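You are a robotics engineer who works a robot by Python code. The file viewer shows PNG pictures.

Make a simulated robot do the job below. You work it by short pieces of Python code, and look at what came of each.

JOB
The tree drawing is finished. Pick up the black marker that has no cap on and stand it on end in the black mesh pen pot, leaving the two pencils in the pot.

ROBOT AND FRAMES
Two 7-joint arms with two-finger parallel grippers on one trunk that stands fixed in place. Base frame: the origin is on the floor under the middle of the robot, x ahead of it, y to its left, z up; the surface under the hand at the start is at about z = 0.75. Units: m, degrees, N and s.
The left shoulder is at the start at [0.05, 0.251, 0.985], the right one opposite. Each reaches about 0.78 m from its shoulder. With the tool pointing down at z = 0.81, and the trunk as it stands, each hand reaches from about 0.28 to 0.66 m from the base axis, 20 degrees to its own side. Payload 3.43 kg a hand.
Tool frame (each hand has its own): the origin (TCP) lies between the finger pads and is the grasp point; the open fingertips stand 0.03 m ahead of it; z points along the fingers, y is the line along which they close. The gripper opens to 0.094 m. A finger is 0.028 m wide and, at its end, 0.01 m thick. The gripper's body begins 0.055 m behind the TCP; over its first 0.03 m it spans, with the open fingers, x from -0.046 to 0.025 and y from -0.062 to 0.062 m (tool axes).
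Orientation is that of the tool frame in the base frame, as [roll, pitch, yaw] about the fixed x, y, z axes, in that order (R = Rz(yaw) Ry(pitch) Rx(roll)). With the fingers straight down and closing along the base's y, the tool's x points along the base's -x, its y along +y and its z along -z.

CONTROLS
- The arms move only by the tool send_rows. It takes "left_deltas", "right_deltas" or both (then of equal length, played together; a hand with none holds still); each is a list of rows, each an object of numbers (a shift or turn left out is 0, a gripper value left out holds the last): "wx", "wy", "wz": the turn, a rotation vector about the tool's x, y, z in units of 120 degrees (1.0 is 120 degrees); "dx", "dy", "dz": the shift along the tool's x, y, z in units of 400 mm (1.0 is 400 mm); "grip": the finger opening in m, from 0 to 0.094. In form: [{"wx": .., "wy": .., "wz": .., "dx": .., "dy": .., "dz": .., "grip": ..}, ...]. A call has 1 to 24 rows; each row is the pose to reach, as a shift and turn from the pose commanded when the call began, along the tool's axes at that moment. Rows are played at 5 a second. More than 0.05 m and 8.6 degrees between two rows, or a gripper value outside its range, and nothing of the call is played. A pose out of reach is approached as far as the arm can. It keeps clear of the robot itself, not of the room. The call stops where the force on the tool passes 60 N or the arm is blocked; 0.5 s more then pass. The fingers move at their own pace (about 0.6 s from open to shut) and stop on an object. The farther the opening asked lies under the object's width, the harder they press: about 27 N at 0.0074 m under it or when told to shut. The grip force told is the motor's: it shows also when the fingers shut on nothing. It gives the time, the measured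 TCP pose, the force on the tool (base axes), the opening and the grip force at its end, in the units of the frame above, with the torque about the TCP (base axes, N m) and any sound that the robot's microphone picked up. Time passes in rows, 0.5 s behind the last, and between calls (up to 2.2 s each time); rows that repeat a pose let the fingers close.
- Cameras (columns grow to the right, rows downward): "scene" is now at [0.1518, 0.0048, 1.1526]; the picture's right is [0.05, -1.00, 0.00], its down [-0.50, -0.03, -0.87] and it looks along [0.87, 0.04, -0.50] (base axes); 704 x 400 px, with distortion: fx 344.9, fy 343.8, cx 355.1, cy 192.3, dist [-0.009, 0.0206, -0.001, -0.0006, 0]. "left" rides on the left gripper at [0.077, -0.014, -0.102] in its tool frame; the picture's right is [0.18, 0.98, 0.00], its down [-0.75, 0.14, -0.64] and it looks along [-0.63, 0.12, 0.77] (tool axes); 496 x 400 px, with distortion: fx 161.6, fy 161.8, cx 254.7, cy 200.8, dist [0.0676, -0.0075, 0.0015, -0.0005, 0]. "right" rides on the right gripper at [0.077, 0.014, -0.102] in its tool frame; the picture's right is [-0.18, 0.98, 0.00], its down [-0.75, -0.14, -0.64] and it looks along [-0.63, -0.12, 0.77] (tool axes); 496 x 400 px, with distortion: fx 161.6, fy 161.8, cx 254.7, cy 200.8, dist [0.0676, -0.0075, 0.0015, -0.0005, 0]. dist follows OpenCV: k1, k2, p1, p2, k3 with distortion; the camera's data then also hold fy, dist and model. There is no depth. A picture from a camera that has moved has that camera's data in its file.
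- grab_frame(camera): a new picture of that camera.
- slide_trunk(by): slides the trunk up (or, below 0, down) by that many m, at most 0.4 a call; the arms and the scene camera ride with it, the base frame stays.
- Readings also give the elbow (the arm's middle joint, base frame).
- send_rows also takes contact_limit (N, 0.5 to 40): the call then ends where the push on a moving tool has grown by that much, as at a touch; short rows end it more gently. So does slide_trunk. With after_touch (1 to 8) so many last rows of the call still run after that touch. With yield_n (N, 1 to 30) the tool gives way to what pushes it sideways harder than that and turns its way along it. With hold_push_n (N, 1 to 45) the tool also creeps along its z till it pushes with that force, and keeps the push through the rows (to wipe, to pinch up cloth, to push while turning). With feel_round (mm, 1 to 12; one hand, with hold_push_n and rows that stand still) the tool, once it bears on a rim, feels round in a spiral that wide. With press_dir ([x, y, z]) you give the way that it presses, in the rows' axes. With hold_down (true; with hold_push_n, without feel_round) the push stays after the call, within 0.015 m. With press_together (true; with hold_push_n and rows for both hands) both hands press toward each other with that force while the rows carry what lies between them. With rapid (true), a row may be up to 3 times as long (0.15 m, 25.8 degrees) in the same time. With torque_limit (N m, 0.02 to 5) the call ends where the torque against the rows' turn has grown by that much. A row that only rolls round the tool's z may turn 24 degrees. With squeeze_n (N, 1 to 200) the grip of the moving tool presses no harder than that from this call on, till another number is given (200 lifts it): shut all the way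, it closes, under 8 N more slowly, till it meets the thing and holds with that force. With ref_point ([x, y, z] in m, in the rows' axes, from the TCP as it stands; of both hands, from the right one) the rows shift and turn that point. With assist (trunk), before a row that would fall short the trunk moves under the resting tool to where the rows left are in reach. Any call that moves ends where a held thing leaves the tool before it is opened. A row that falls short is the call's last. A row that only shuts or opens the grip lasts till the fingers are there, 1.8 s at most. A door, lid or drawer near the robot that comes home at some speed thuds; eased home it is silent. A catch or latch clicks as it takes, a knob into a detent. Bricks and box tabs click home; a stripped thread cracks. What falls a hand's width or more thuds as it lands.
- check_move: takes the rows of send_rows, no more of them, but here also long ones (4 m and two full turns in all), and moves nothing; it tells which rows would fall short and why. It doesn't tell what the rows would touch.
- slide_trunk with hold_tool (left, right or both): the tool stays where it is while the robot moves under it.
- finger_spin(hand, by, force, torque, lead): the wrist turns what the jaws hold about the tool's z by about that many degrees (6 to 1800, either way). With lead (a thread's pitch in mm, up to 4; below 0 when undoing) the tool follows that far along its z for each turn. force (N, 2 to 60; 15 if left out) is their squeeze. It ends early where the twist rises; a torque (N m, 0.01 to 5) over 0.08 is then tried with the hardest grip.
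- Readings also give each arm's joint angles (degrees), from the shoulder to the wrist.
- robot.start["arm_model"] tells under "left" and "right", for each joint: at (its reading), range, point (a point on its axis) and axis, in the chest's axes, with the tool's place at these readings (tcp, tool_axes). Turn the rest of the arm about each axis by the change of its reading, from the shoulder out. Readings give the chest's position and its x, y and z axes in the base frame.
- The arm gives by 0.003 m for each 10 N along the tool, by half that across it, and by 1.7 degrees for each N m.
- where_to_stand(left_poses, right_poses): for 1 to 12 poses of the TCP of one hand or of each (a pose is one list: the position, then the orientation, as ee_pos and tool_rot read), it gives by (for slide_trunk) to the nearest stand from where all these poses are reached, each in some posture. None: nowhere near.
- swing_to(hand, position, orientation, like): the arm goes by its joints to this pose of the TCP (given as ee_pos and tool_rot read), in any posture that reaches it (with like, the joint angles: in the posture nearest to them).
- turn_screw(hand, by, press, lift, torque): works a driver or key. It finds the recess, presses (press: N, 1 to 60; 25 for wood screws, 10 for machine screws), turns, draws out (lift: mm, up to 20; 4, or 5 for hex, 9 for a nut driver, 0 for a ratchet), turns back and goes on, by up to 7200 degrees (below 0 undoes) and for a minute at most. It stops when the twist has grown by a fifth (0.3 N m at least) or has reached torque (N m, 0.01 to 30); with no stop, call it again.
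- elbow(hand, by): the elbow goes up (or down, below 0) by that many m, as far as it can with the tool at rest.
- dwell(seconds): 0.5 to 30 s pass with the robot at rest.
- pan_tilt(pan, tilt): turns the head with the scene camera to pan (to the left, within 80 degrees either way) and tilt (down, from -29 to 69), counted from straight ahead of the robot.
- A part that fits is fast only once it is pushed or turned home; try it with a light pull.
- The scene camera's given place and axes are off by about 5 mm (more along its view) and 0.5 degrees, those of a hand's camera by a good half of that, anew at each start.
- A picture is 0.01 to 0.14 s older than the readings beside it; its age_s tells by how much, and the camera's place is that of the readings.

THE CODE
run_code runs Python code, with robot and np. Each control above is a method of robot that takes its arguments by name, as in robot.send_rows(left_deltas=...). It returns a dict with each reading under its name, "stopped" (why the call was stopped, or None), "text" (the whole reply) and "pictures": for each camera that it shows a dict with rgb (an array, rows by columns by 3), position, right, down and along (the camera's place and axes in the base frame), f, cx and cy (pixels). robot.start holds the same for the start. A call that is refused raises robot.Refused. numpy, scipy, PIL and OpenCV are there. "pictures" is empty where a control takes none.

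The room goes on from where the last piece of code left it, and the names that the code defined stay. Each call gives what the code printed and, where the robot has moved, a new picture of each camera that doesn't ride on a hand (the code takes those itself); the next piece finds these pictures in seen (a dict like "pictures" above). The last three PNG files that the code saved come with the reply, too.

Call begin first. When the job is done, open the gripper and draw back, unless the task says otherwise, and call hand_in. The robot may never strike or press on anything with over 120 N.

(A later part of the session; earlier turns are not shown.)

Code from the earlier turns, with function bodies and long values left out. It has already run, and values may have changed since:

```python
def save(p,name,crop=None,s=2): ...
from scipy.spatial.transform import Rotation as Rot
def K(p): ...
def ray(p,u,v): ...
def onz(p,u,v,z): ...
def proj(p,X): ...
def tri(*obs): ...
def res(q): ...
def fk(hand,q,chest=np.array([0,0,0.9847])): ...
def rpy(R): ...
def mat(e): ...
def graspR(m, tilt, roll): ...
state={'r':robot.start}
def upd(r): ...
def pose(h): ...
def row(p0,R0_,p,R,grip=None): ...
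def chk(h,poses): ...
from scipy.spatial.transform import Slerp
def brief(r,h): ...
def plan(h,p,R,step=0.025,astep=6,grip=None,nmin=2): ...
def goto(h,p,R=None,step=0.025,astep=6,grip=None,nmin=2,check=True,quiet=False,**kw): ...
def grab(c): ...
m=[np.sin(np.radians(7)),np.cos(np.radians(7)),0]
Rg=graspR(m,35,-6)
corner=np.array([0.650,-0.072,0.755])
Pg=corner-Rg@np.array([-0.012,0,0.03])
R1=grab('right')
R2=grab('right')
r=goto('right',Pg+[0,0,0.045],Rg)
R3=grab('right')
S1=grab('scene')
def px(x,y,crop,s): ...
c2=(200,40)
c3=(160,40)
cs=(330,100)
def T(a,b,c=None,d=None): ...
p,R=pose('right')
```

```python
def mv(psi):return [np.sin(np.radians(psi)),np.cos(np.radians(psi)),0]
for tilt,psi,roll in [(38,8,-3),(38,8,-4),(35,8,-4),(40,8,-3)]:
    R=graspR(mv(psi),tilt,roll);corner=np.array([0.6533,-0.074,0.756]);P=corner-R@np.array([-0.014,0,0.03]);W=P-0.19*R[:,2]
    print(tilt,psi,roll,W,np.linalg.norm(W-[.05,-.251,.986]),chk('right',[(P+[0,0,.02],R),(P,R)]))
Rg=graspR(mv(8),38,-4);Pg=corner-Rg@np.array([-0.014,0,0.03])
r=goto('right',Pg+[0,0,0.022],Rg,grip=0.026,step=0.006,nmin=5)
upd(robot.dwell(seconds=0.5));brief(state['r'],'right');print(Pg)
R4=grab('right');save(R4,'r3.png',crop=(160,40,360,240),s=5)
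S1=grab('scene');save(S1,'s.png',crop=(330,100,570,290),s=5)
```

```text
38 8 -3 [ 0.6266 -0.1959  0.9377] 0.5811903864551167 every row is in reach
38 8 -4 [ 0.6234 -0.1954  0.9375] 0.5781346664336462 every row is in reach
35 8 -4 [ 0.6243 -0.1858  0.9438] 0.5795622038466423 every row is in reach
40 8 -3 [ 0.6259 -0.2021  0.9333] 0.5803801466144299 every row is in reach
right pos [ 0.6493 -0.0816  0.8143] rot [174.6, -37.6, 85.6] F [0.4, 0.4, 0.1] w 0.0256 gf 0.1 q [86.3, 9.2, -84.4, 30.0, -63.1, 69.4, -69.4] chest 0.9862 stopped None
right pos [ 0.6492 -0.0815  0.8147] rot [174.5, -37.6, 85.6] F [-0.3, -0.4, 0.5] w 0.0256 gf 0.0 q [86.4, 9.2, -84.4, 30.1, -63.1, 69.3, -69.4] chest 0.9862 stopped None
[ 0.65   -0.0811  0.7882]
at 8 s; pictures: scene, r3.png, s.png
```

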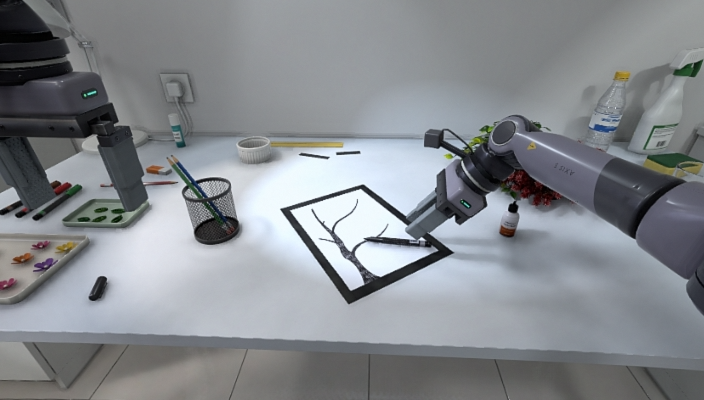

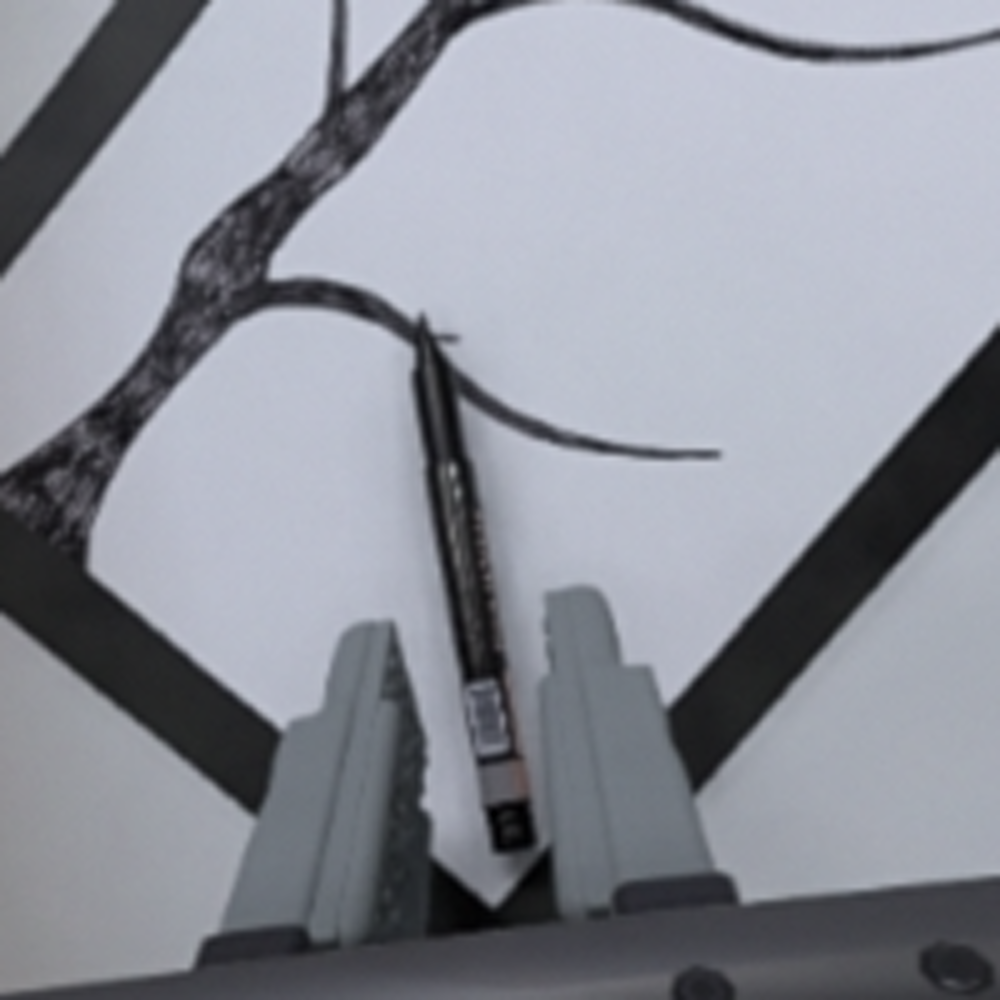

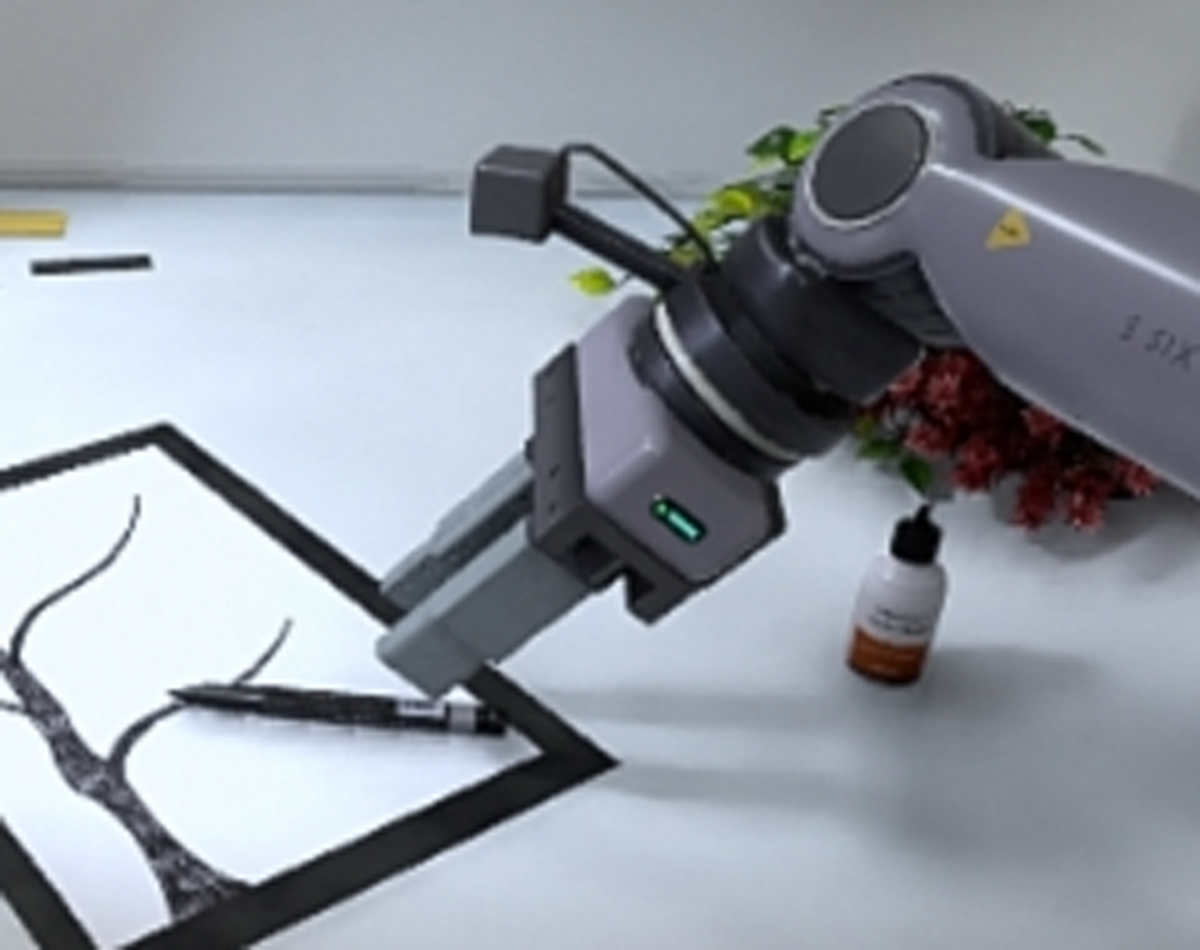

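```python
def settle(h=None):
    r=upd(robot.dwell(seconds=0.5))
    if h:brief(r,h)
    return r
corner=np.array([0.6538,-0.069,0.756]);Pg=corner-Rg@np.array([-0.014,0,0.03])
r=goto('right',Pg+[0,0,0.016],Rg,step=0.004,nmin=3);settle('right')
r=goto('right',Pg+[0,0,-0.008],Rg,step=0.002,contact_limit=2.5);print(r['text'][:300]);settle('right')
p,R=pose('right');print('corner',p+R@np.array([-0.014,0,0.03]))
R4=grab('right');save(R4,'r3.png',crop=(160,40,360,240),s=5)
S1=grab('scene');save(S1,'s.png',crop=(330,100,570,290),s=5)
```

```text
right pos [ 0.6495 -0.0757  0.8036] rot [175.2, -38.1, 84.7] F [0.7, 0.4, 0.3] w 0.0256 gf 0.1 q [85.3, 7.9, -84.2, 28.2, -62.9, 68.8, -69.9] chest 0.9862 stopped None
right pos [ 0.6494 -0.0756  0.8035] rot [175.3, -38.1, 84.7] F [0.0, 0.2, -0.6] w 0.0256 gf 0.0 q [85.3, 7.9, -84.2, 28.2, -62.9, 68.8, -69.9] chest 0.9862 stopped None
right pos [ 0.6506 -0.0785  0.7836] rot [175.3, -38.1, 84.7] F [0.3, 0.6, -0.3] w 0.0256 gf 0.1 q [83.5, 6.6, -83.9, 25.1, -62.8, 68.2, -72.6] chest 0.9862 stopped stopped in row 12 (right hand): the force on the tool changed by as much as was asked; the commanded pose now lies on the row's line, as far along as the tool got
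clock: 12.2
left_ee_pos: [0.4623, 0.3137, 0.9782]
left_tool_rot: [179.9, 0.1, -180.0]
left_wrist_force: [0.8, -0.8, -0.4]
left_moment: [0.02, -0.03, 0.0]
left_gripper_width: 0.0943
left_grip_force: 0.0
left_joint angles: [104.6, 49.4, -76.4, 86.2, -81.3, 115.0, -140.1]
left_elbow: [0.249, 0.4618, 1.
right pos [ 0.6507 -0.0786  0.7836] rot [175.3, -38.1, 84.7] F [0.3, 0.0, 0.0] w 0.0256 gf 0.1 q [83.5, 6.6, -83.9, 25.2, -62.8, 68.2, -72.6] chest 0.9862 stopped None
corner [ 0.6538 -0.0714  0.7514]
at 13 s; pictures: scene, r3.png, s.png
```

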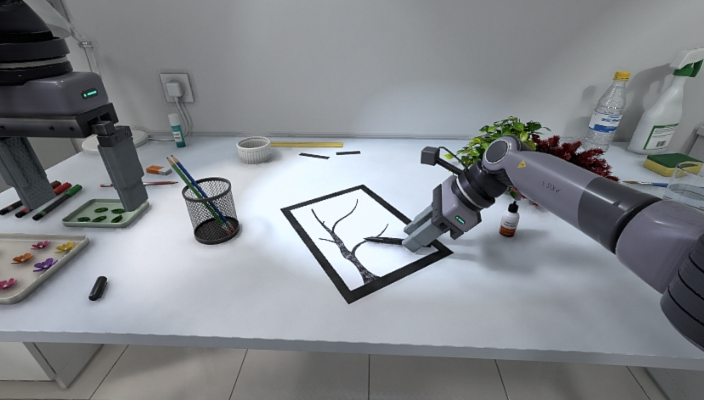

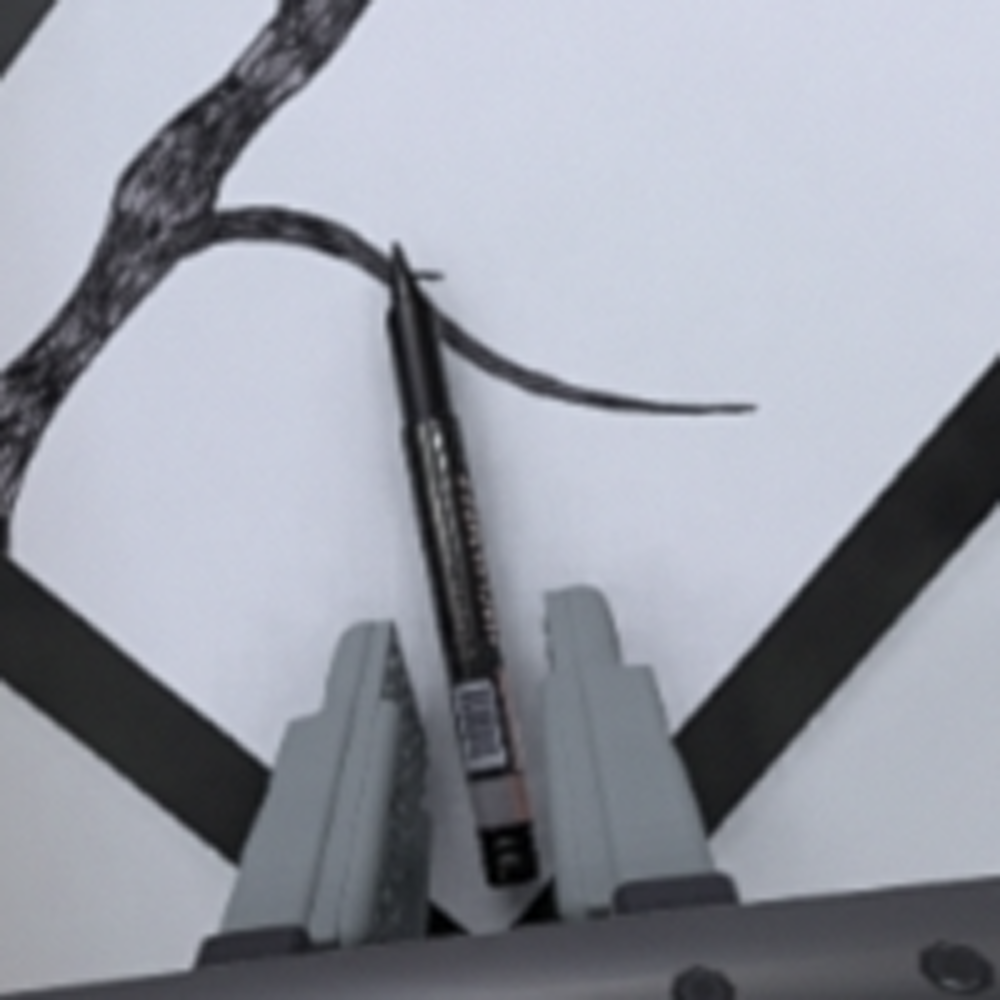

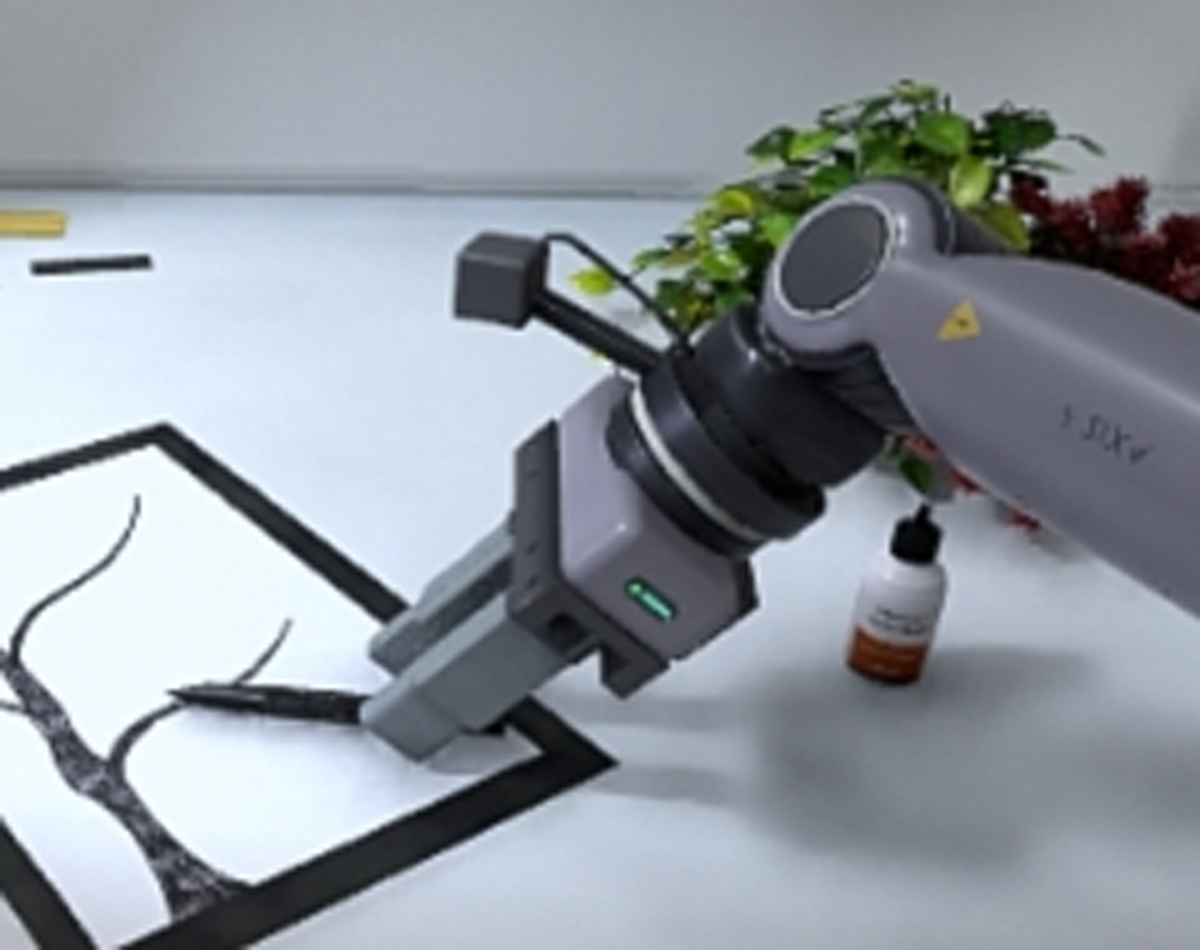

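```python
r=upd(robot.send_rows(right_deltas=[dict(grip=0.016)]*3));brief(r,'right')
r=upd(robot.send_rows(right_deltas=[dict(grip=0.0)]*8,squeeze_n=15));brief(r,'right')
R5=grab('right');save(R5,'r2.png',crop=(160,40,360,240),s=5)
if 0.005<r['right_gripper_width']<0.014:
    p,R=pose('right');r=goto('right',p+[-0.003,0,0.03],R,step=0.004);settle('right')
R6=grab('right');save(R6,'r3.png',crop=(160,40,360,240),s=5)
S1=grab('scene');save(S1,'s.png',crop=(330,100,570,290),s=5)
```

```text
right pos [ 0.6507 -0.0784  0.7838] rot [175.2, -37.6, 84.8] F [-0.1, -0.5, 1.5] w 0.0154 gf 0.0 q [83.6, 6.5, -84.2, 25.2, -63.1, 68.2, -72.3] chest 0.9862 stopped None
right pos [ 0.6506 -0.078   0.7838] rot [175.3, -37.9, 84.7] F [0.0, -0.2, 0.6] w 0.0111 gf 13.1 q [83.6, 6.5, -84.0, 25.2, -62.9, 68.2, -72.5] chest 0.9862 stopped None
right pos [ 0.6474 -0.0766  0.8153] rot [175.3, -37.9, 84.7] F [0.3, 0.3, -0.1] w 0.0111 gf 12.5 q [86.3, 9.3, -84.3, 31.4, -63.4, 69.0, -67.6] chest 0.9862 stopped None
right pos [ 0.6475 -0.0768  0.8152] rot [175.3, -37.9, 84.7] F [-0.7, 0.3, 0.4] w 0.0111 gf 13.4 q [86.3, 9.4, -84.3, 31.4, -63.4, 68.9, -67.7] chest 0.9862 stopped None
at 18 s; pictures: scene, r2.png, r3.png, s.png
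```

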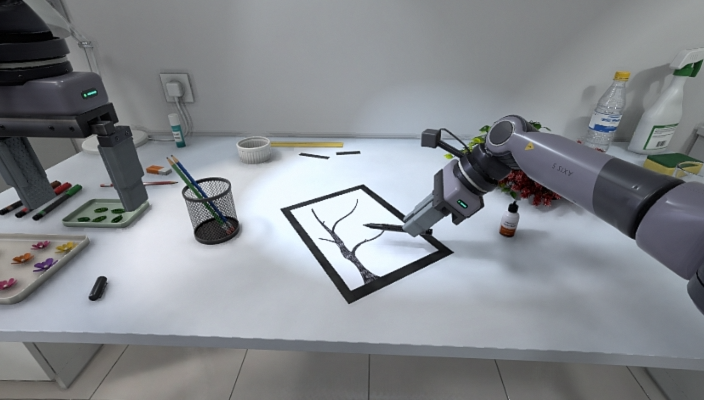

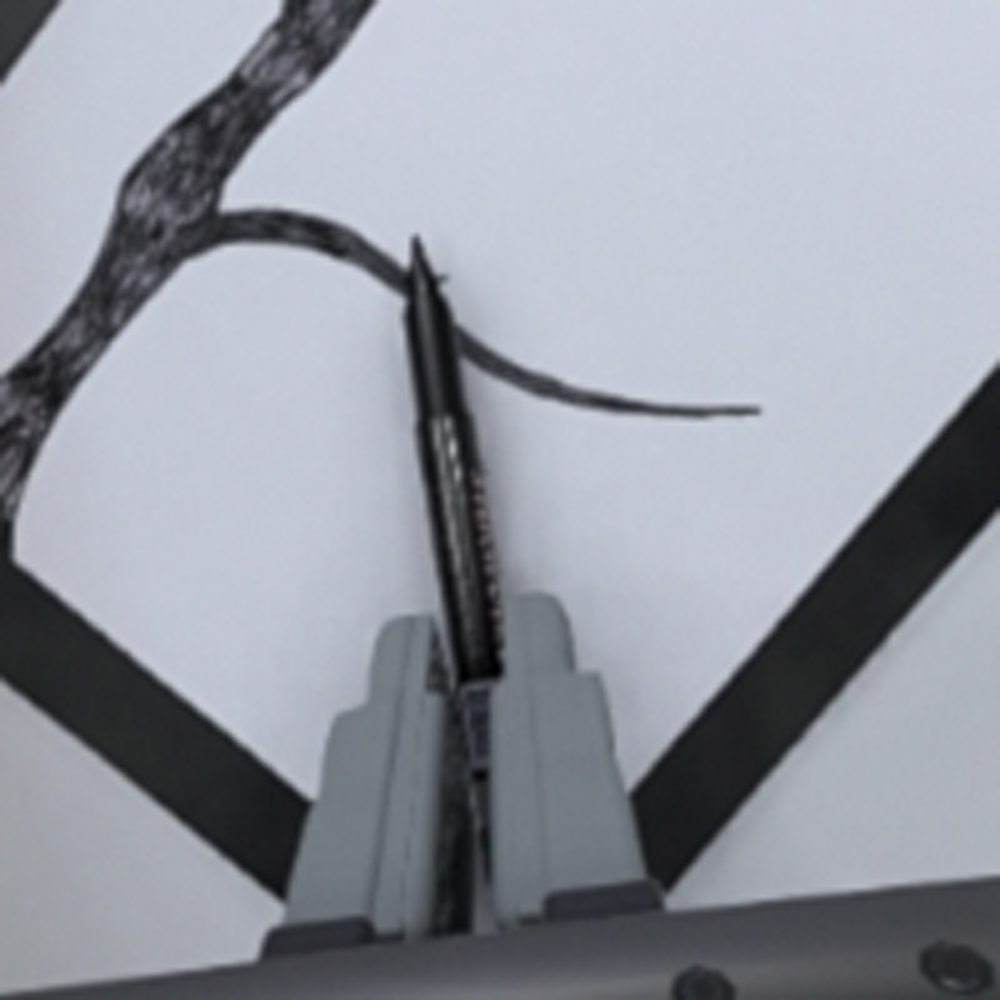

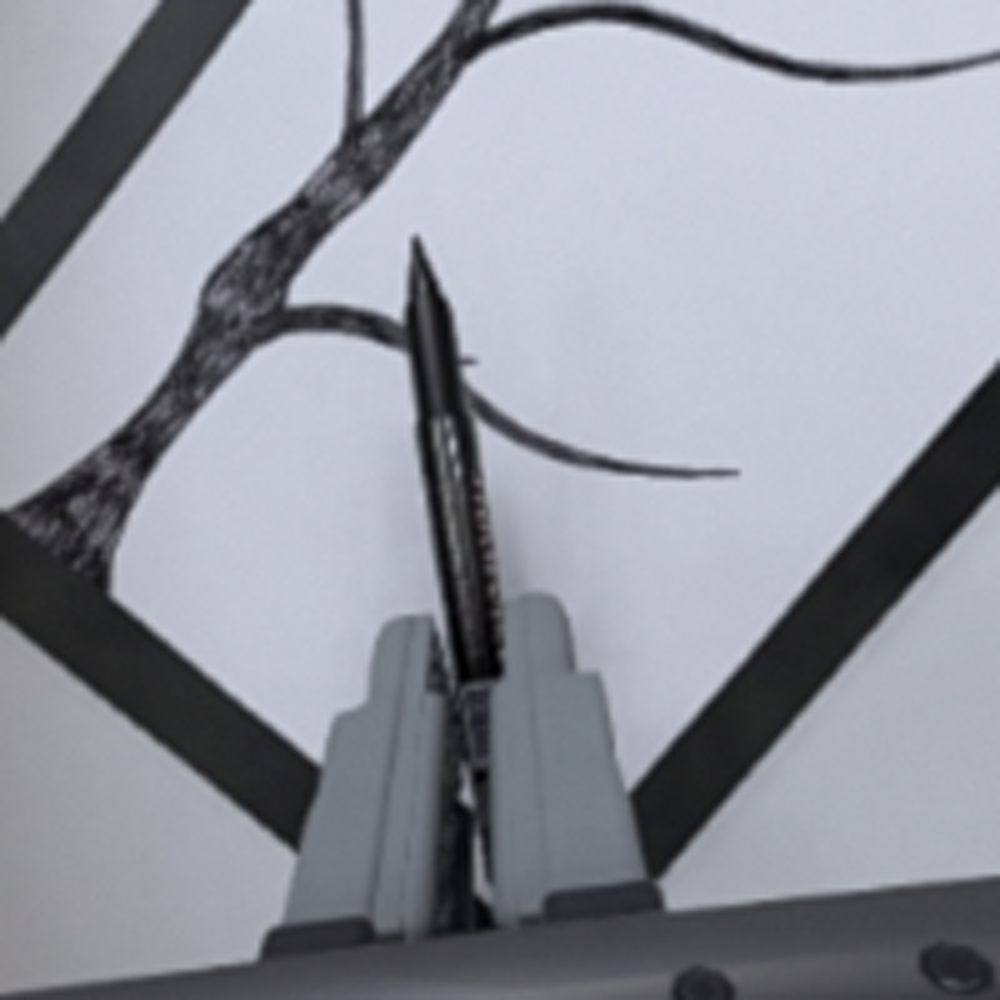

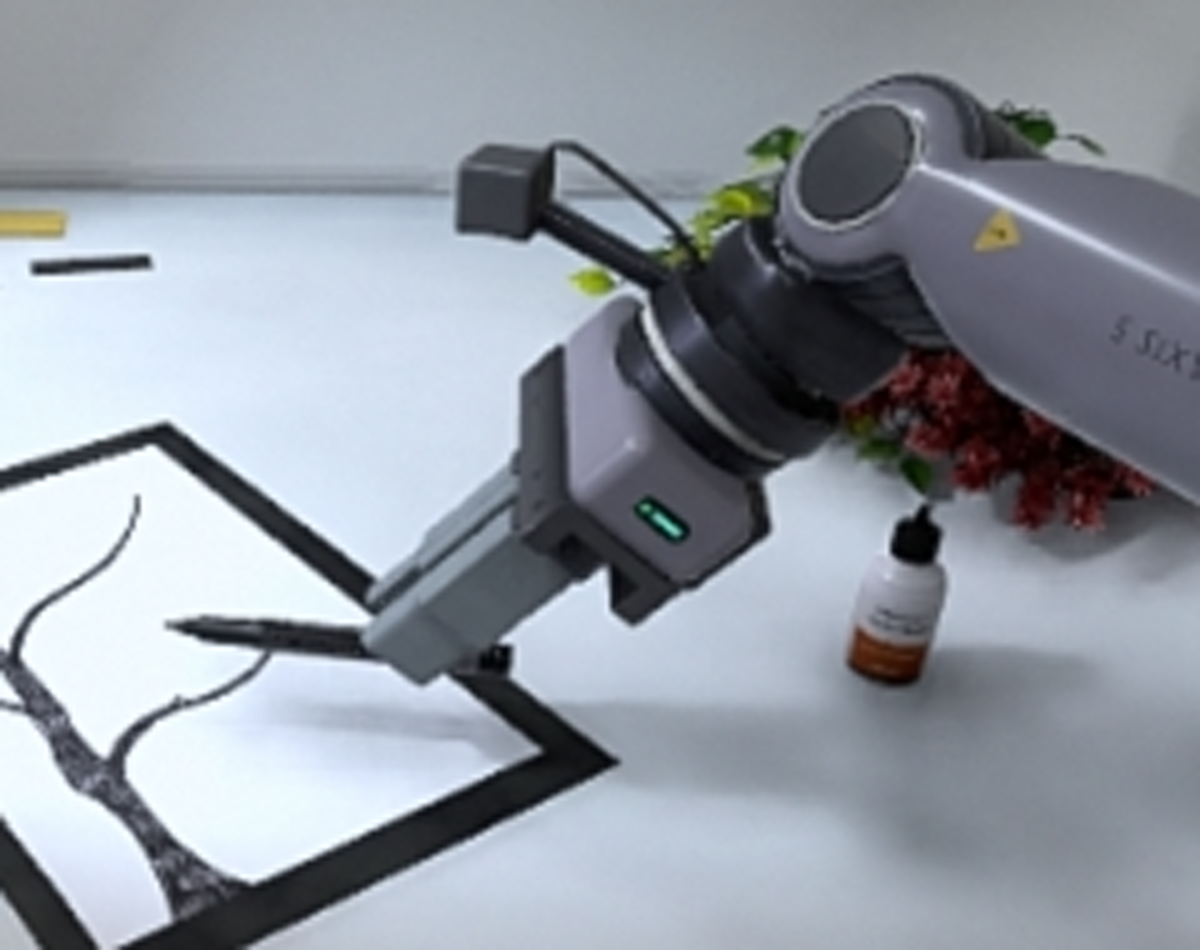

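```python
pgr=np.array([0.6506,-0.078,0.7838]);Rgr=mat([175.3,-37.9,84.7])
nibW=onz(R5,*px(415,235,c3,5),0.7565);print(nibW)
nibR=Rgr.T@(nibW-pgr);print(nibR);nibR[1]=0
dR=Rgr.T@np.array([np.sin(np.radians(8)),np.cos(np.radians(8)),0]);dR[1]=0;dR/=np.linalg.norm(dR);print(dR)
Rh=graspR([0,1,0],53,0)
nibH=np.array([0.53,0.06,0.87]);Ph=nibH-Rh@nibR;dH=Rh@dR;print(Ph,dH)
# left grasp: marker direction (nib->rear) 20 deg from tool z toward +x; leaves fingertip end at x=+0.006, 0.029 from nib
al=20;mL=np.array([np.sin(np.radians(al)),0,np.cos(np.radians(al))]);nibL=np.array([0.006,0,0.03])-0.029*mL
el=np.degrees(np.arcsin(dH[2]))
Rl=graspR([0,-1,0],90-el-al,0);Pl=nibH-Rl@nibL;print(Pl,rpy(Rl),Rl@mL)
p,R=pose('right')
r=goto('right',p+[-0.03,0,0.04],R,step=0.012);settle()
r=goto('right',Ph,Rh,step=0.012,astep=3);settle('right')
print(chk('left',[(Pl+dH*0.1+[0,0,.03],Rl),(Pl,Rl)]))
```

```text
[0.667  0.0217 0.7565]
[0.0627 0.0002 0.0837]
[0.7882 0.     0.6154]
[ 0.53   -0.0446  0.8703] [0.     0.9658 0.2591]
[0.53   0.06   0.8748] [180.     -54.9812 -90.    ] [ 0.     -0.9658 -0.2591]
right pos [ 0.619  -0.0777  0.8528] rot [175.2, -37.8, 84.7] F [0.0, -0.6, -0.7] w 0.0111 gf 13.8 q [89.8, 19.0, -85.3, 51.6, -65.1, 66.9, -55.6] chest 0.9862 stopped None
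right pos [ 0.5422 -0.0489  0.8669] rot [179.4, -50.9, 89.3] F [0.3, 0.1, 0.1] w 0.0 gf 5.4 q [83.6, 29.4, -78.9, 73.9, -59.0, 61.4, -53.8] chest 0.9862 stopped stopped in row 9 (right hand): the held thing left the tool; the commanded pose is now the measured one
right pos [ 0.5422 -0.0488  0.8668] rot [179.3, -50.9, 89.4] F [0.0, 0.0, -0.3] w 0.0 gf 4.9 q [83.6, 29.4, -78.9, 74.0, -59.0, 61.3, -53.7] chest 0.9862 stopped None
every row is in reach
at 23 s; pictures: scene
```

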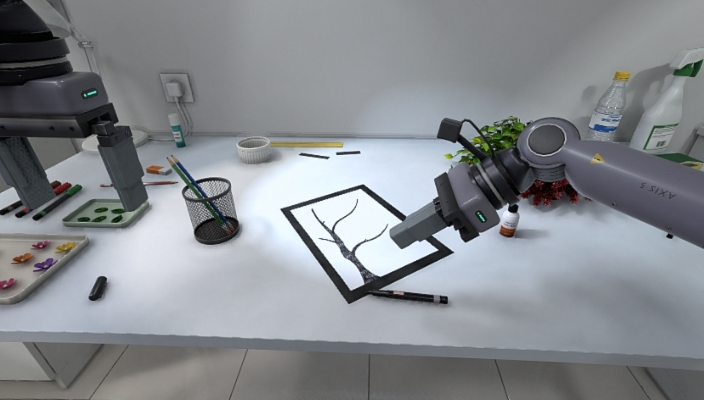

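```python
print(r['text'])
r=upd(robot.dwell(seconds=2));print([l for l in r['text'].split('\n') if 'sound' in l or 'hear' in l])
S2=grab('scene');save(S2,'s.png',crop=(300,180,500,330),s=6)
R7=grab('right');save(R7,'r.png',crop=(160,40,360,280),s=4)
```

```text
clock: 22.2
left_ee_pos: [0.4622, 0.3136, 0.9783]
left_tool_rot: [179.9, 0.1, -180.0]
left_wrist_force: [-0.5, -0.3, -0.1]
left_moment: [0.04, -0.02, -0.02]
left_gripper_width: 0.0943
left_grip_force: 0.1
left_joint angles: [104.6, 49.4, -76.4, 86.2, -81.4, 115.0, -140.1]
left_elbow: [0.249, 0.4618, 1.0466]
right_ee_pos: [0.5422, -0.0489, 0.8669]
right_tool_rot: [179.4, -50.9, 89.3]
right_wrist_force: [0.3, 0.1, 0.1]
right_moment: [-0.02, -0.01, -0.01]
right_gripper_width: 0.0
right_grip_force: 5.4
right_joint angles: [83.6, 29.4, -78.9, 73.9, -59.0, 61.4, -53.8]
right_elbow: [0.3197, -0.3787, 0.9625]
right joints allow a turn about the tool's z of: [270.0, -120.0]
trunk travel left (down, up): [-0.201, 0.23]
chest position: [0.0002, 0.0002, 0.9862]
chest axes: [[1.0, 0.0, 0.0002], [0.0, 1.0, 0.0], [-0.0002, 0.0, 1.0]]
head pan, tilt: [2.9, 29.9]
heard: thud
stopped in row 9 (right hand): the held thing left the tool; the commanded pose is now the measured one
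[]
at 25 s; pictures: scene, s.png, r.png
```

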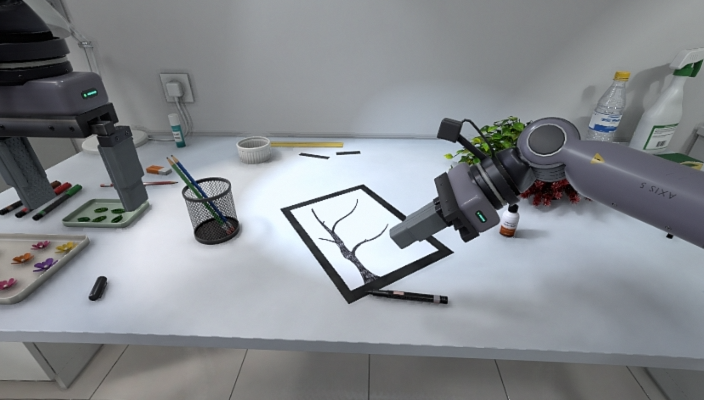

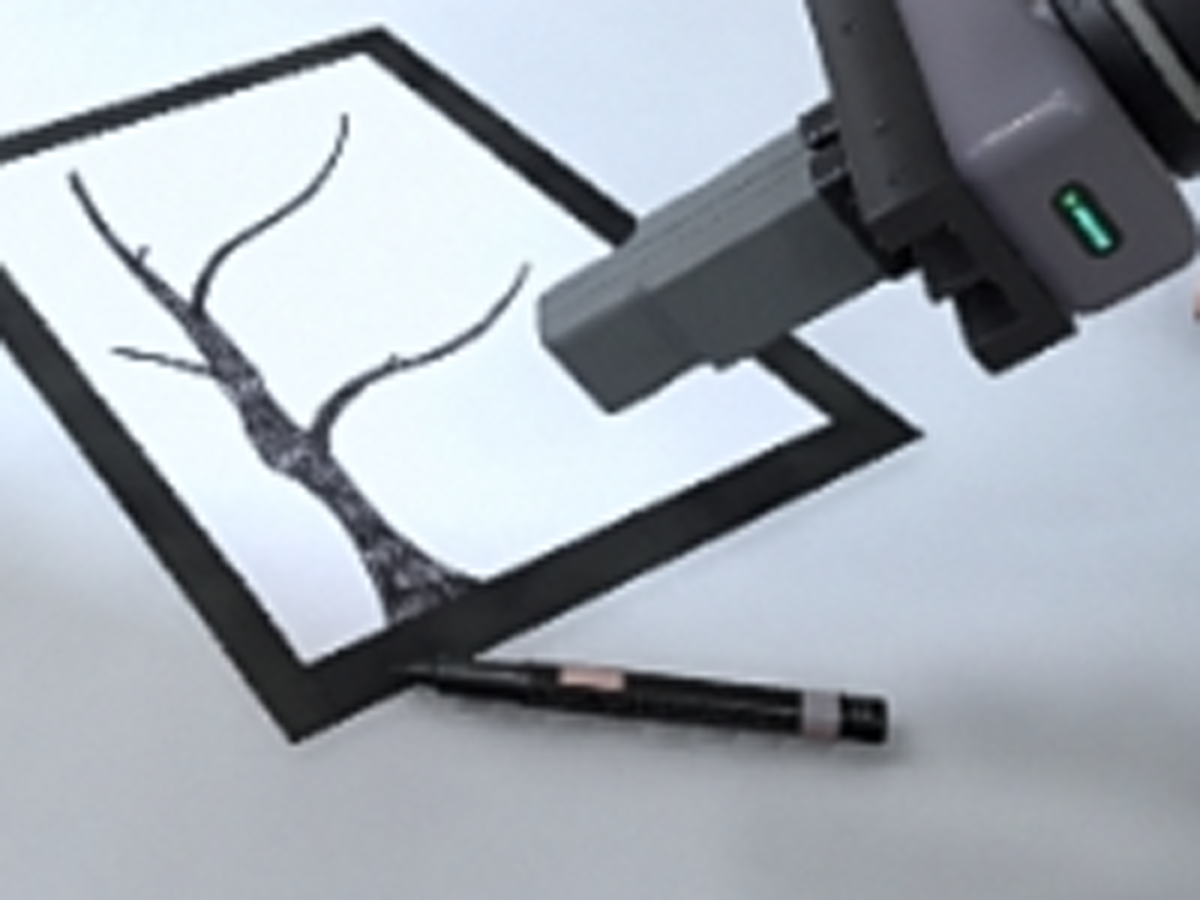

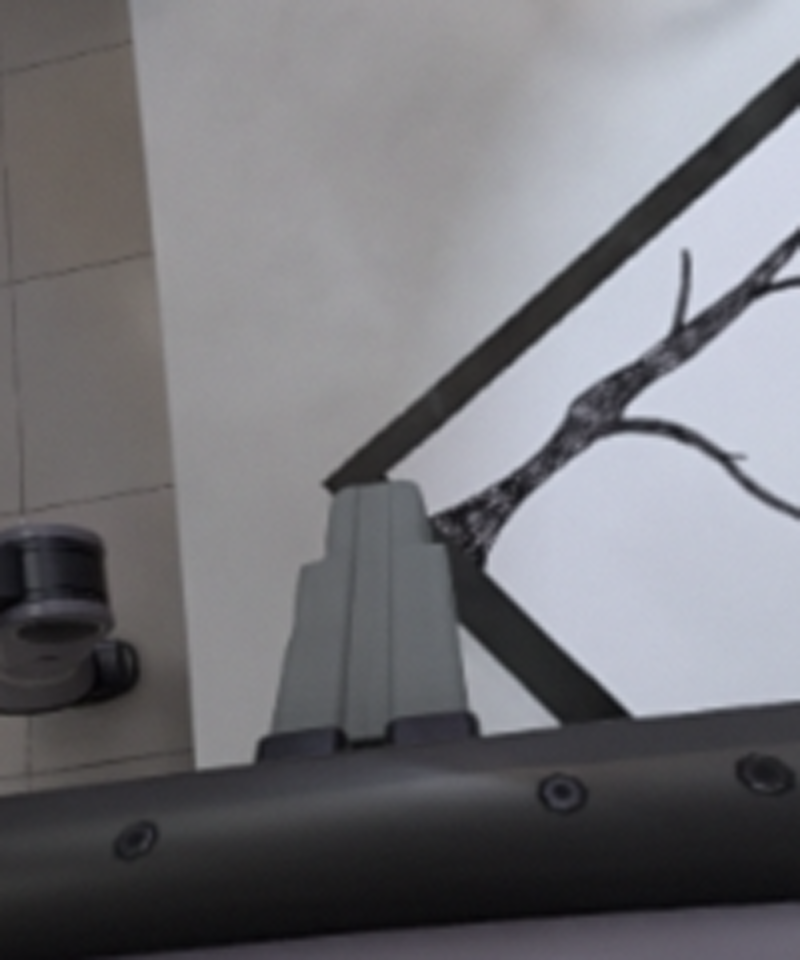

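```python
cs2=(300,180)
a=onz(S2,*px(400,670,cs2,6),0.756);b=onz(S2,*px(887,720,cs2,6),0.756);print(a,b,np.linalg.norm(a-b))
print('edge',onz(S2,352,341,0.75))
psi=np.degrees(np.arctan2(a[0]-b[0],a[1]-b[1]));print(psi)
Rv=graspR(mv(psi),0,0)
G=a+(b-a)/np.linalg.norm(b-a)*0.078
r=goto('right',[G[0],G[1],0.83],Rv,grip=0.035,step=0.012,astep=4);settle('right')
R8=grab('right');save(R8,'r.png',crop=(160,40,360,240),s=5)
S1=grab('scene');save(S1,'s.png',crop=(300,150,520,330),s=5)
```

```text
[0.5365 0.007  0.756 ] [ 0.5257 -0.1151  0.756 ] 0.12260454658839882
edge [0.4517 0.0241 0.75  ]
5.042884045636541
right pos [ 0.5314 -0.0718  0.8321] rot [-179.9, 0.3, 84.8] F [-0.6, -0.2, -0.4] w 0.0351 gf 0.1 q [100.1, 10.9, -100.5, 64.9, -77.5, 86.9, -32.1] chest 0.9862 stopped None
right pos [ 0.5312 -0.0718  0.8319] rot [-179.9, 0.2, 84.8] F [-0.2, 0.0, -0.5] w 0.0351 gf 0.1 q [100.1, 11.0, -100.5, 65.1, -77.5, 86.8, -32.1] chest 0.9862 stopped None
at 28 s; pictures: scene, r.png, s.png
```

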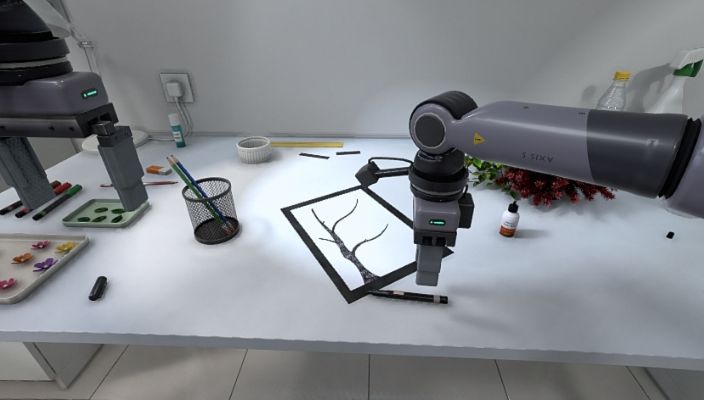

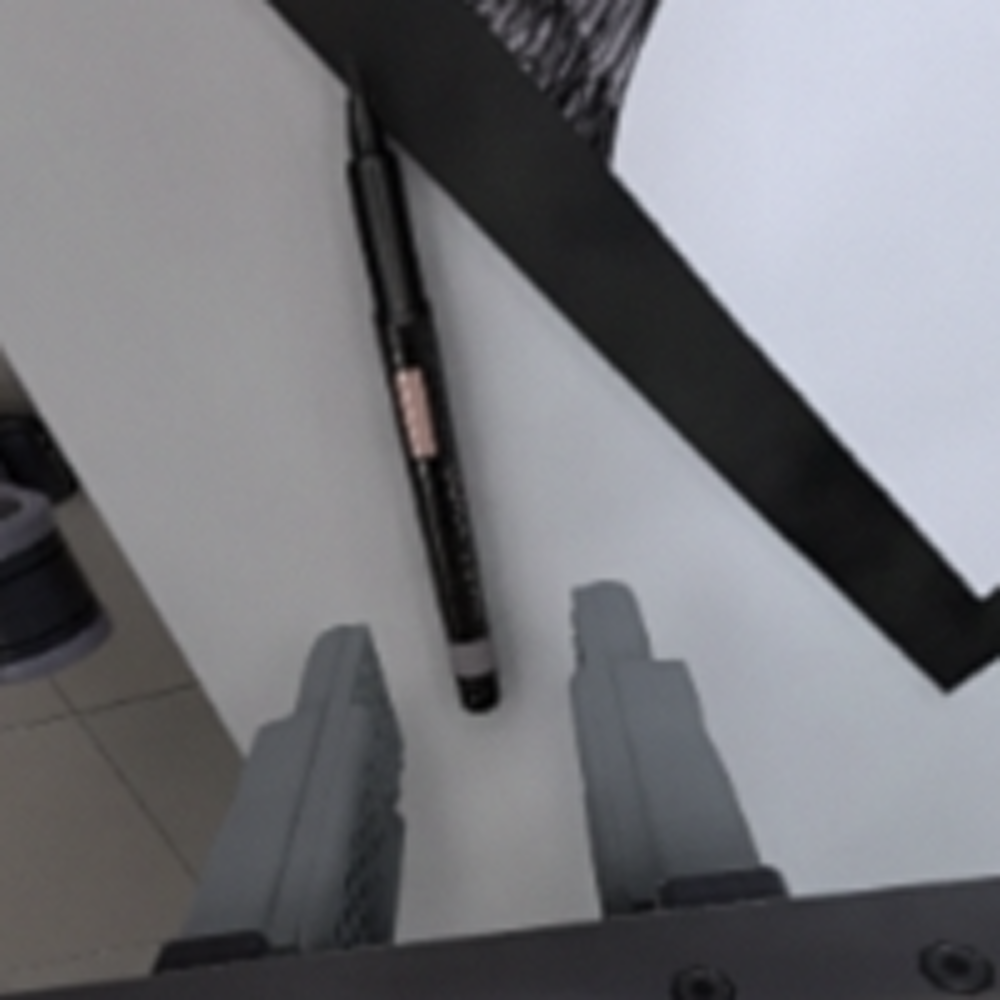

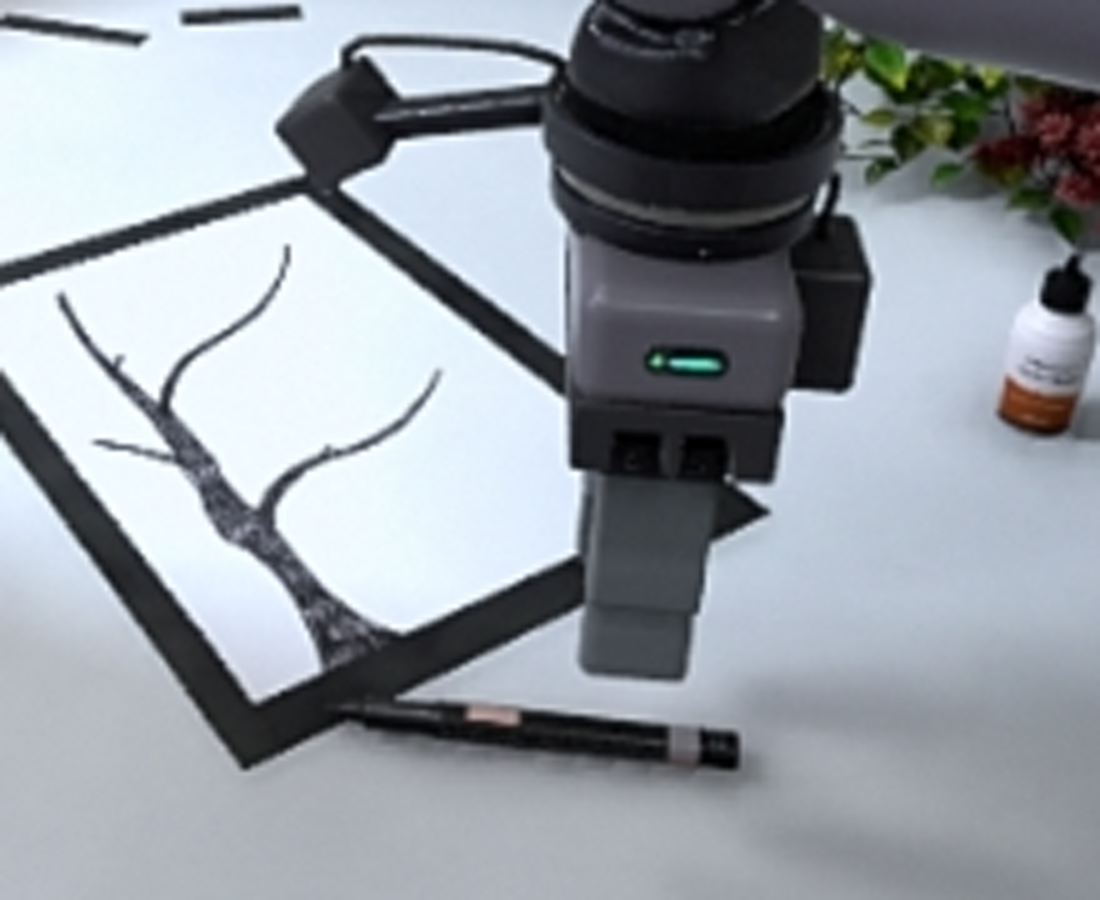

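```python
def pr(x,y,c=c3,s=5):
    u,v=px(x,y,c,s);return u+2.0,v-0.9
pts=[onz(R8,*pr(*q),0.7555) for q in [(352,55),(372,160),(402,315),(472,655),(479,697)]]
for q in pts:print(q,np.linalg.norm(q-pts[0]))
d=pts[1]-pts[3];d/=np.linalg.norm(d);psi=np.degrees(np.arctan2(d[0],d[1]));print(psi)
Rv=graspR(mv(psi),0,0);G=pts[2]-d*0.040;print(G)
r=goto('right',[G[0],G[1],0.80],Rv,grip=0.028,step=0.008);settle('right')
r=goto('right',[G[0],G[1],0.776],Rv,step=0.002,contact_limit=2.5);settle('right')
R9=grab('right');save(R9,'r.png',crop=(160,20,360,240),s=5)
S1=grab('scene');save(S1,'s.png',crop=(300,150,520,330),s=5)
```

```text
[0.5365 0.0143 0.7555] 0.0
[0.5353 0.0021 0.7555] 0.012229459086463767
[ 0.5331 -0.0195  0.7555] 0.033932952188519404
[ 0.5269 -0.0907  0.7555] 0.10545544513577594
[ 0.5255 -0.1028  0.7555] 0.11758727173814423
5.126212034558837
[ 0.5295 -0.0593  0.7555]
right pos [ 0.5283 -0.0584  0.7997] rot [-179.9, 0.3, 84.9] F [0.6, -0.1, 0.7] w 0.028 gf 0.0 q [97.1, 9.0, -101.7, 64.5, -79.2, 83.9, -30.8] chest 0.9862 stopped None
right pos [ 0.5283 -0.0584  0.7997] rot [-179.9, 0.3, 84.9] F [0.1, -0.2, -0.6] w 0.0434 gf 0.1 q [97.0, 9.0, -101.7, 64.5, -79.2, 83.9, -30.8] chest 0.9862 stopped None
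right pos [ 0.5296 -0.0613  0.7799] rot [179.7, 0.0, 84.9] F [0.1, 0.1, 0.3] w 0.0286 gf 0.1 q [95.2, 9.5, -102.5, 65.0, -80.5, 81.6, -30.7] chest 0.9862 stopped stopped in row 11 (right hand): the force on the tool changed by as much as was asked; the commanded pose now lies on the row's line, as far along as the tool got
right pos [ 0.5281 -0.061   0.7805] rot [179.7, -0.1, 84.9] F [0.4, -0.4, 0.3] w 0.0286 gf 0.1 q [95.2, 9.7, -102.5, 65.5, -80.6, 81.5, -30.4] chest 0.9862 stopped None
at 34 s; pictures: scene, r.png, s.png
```

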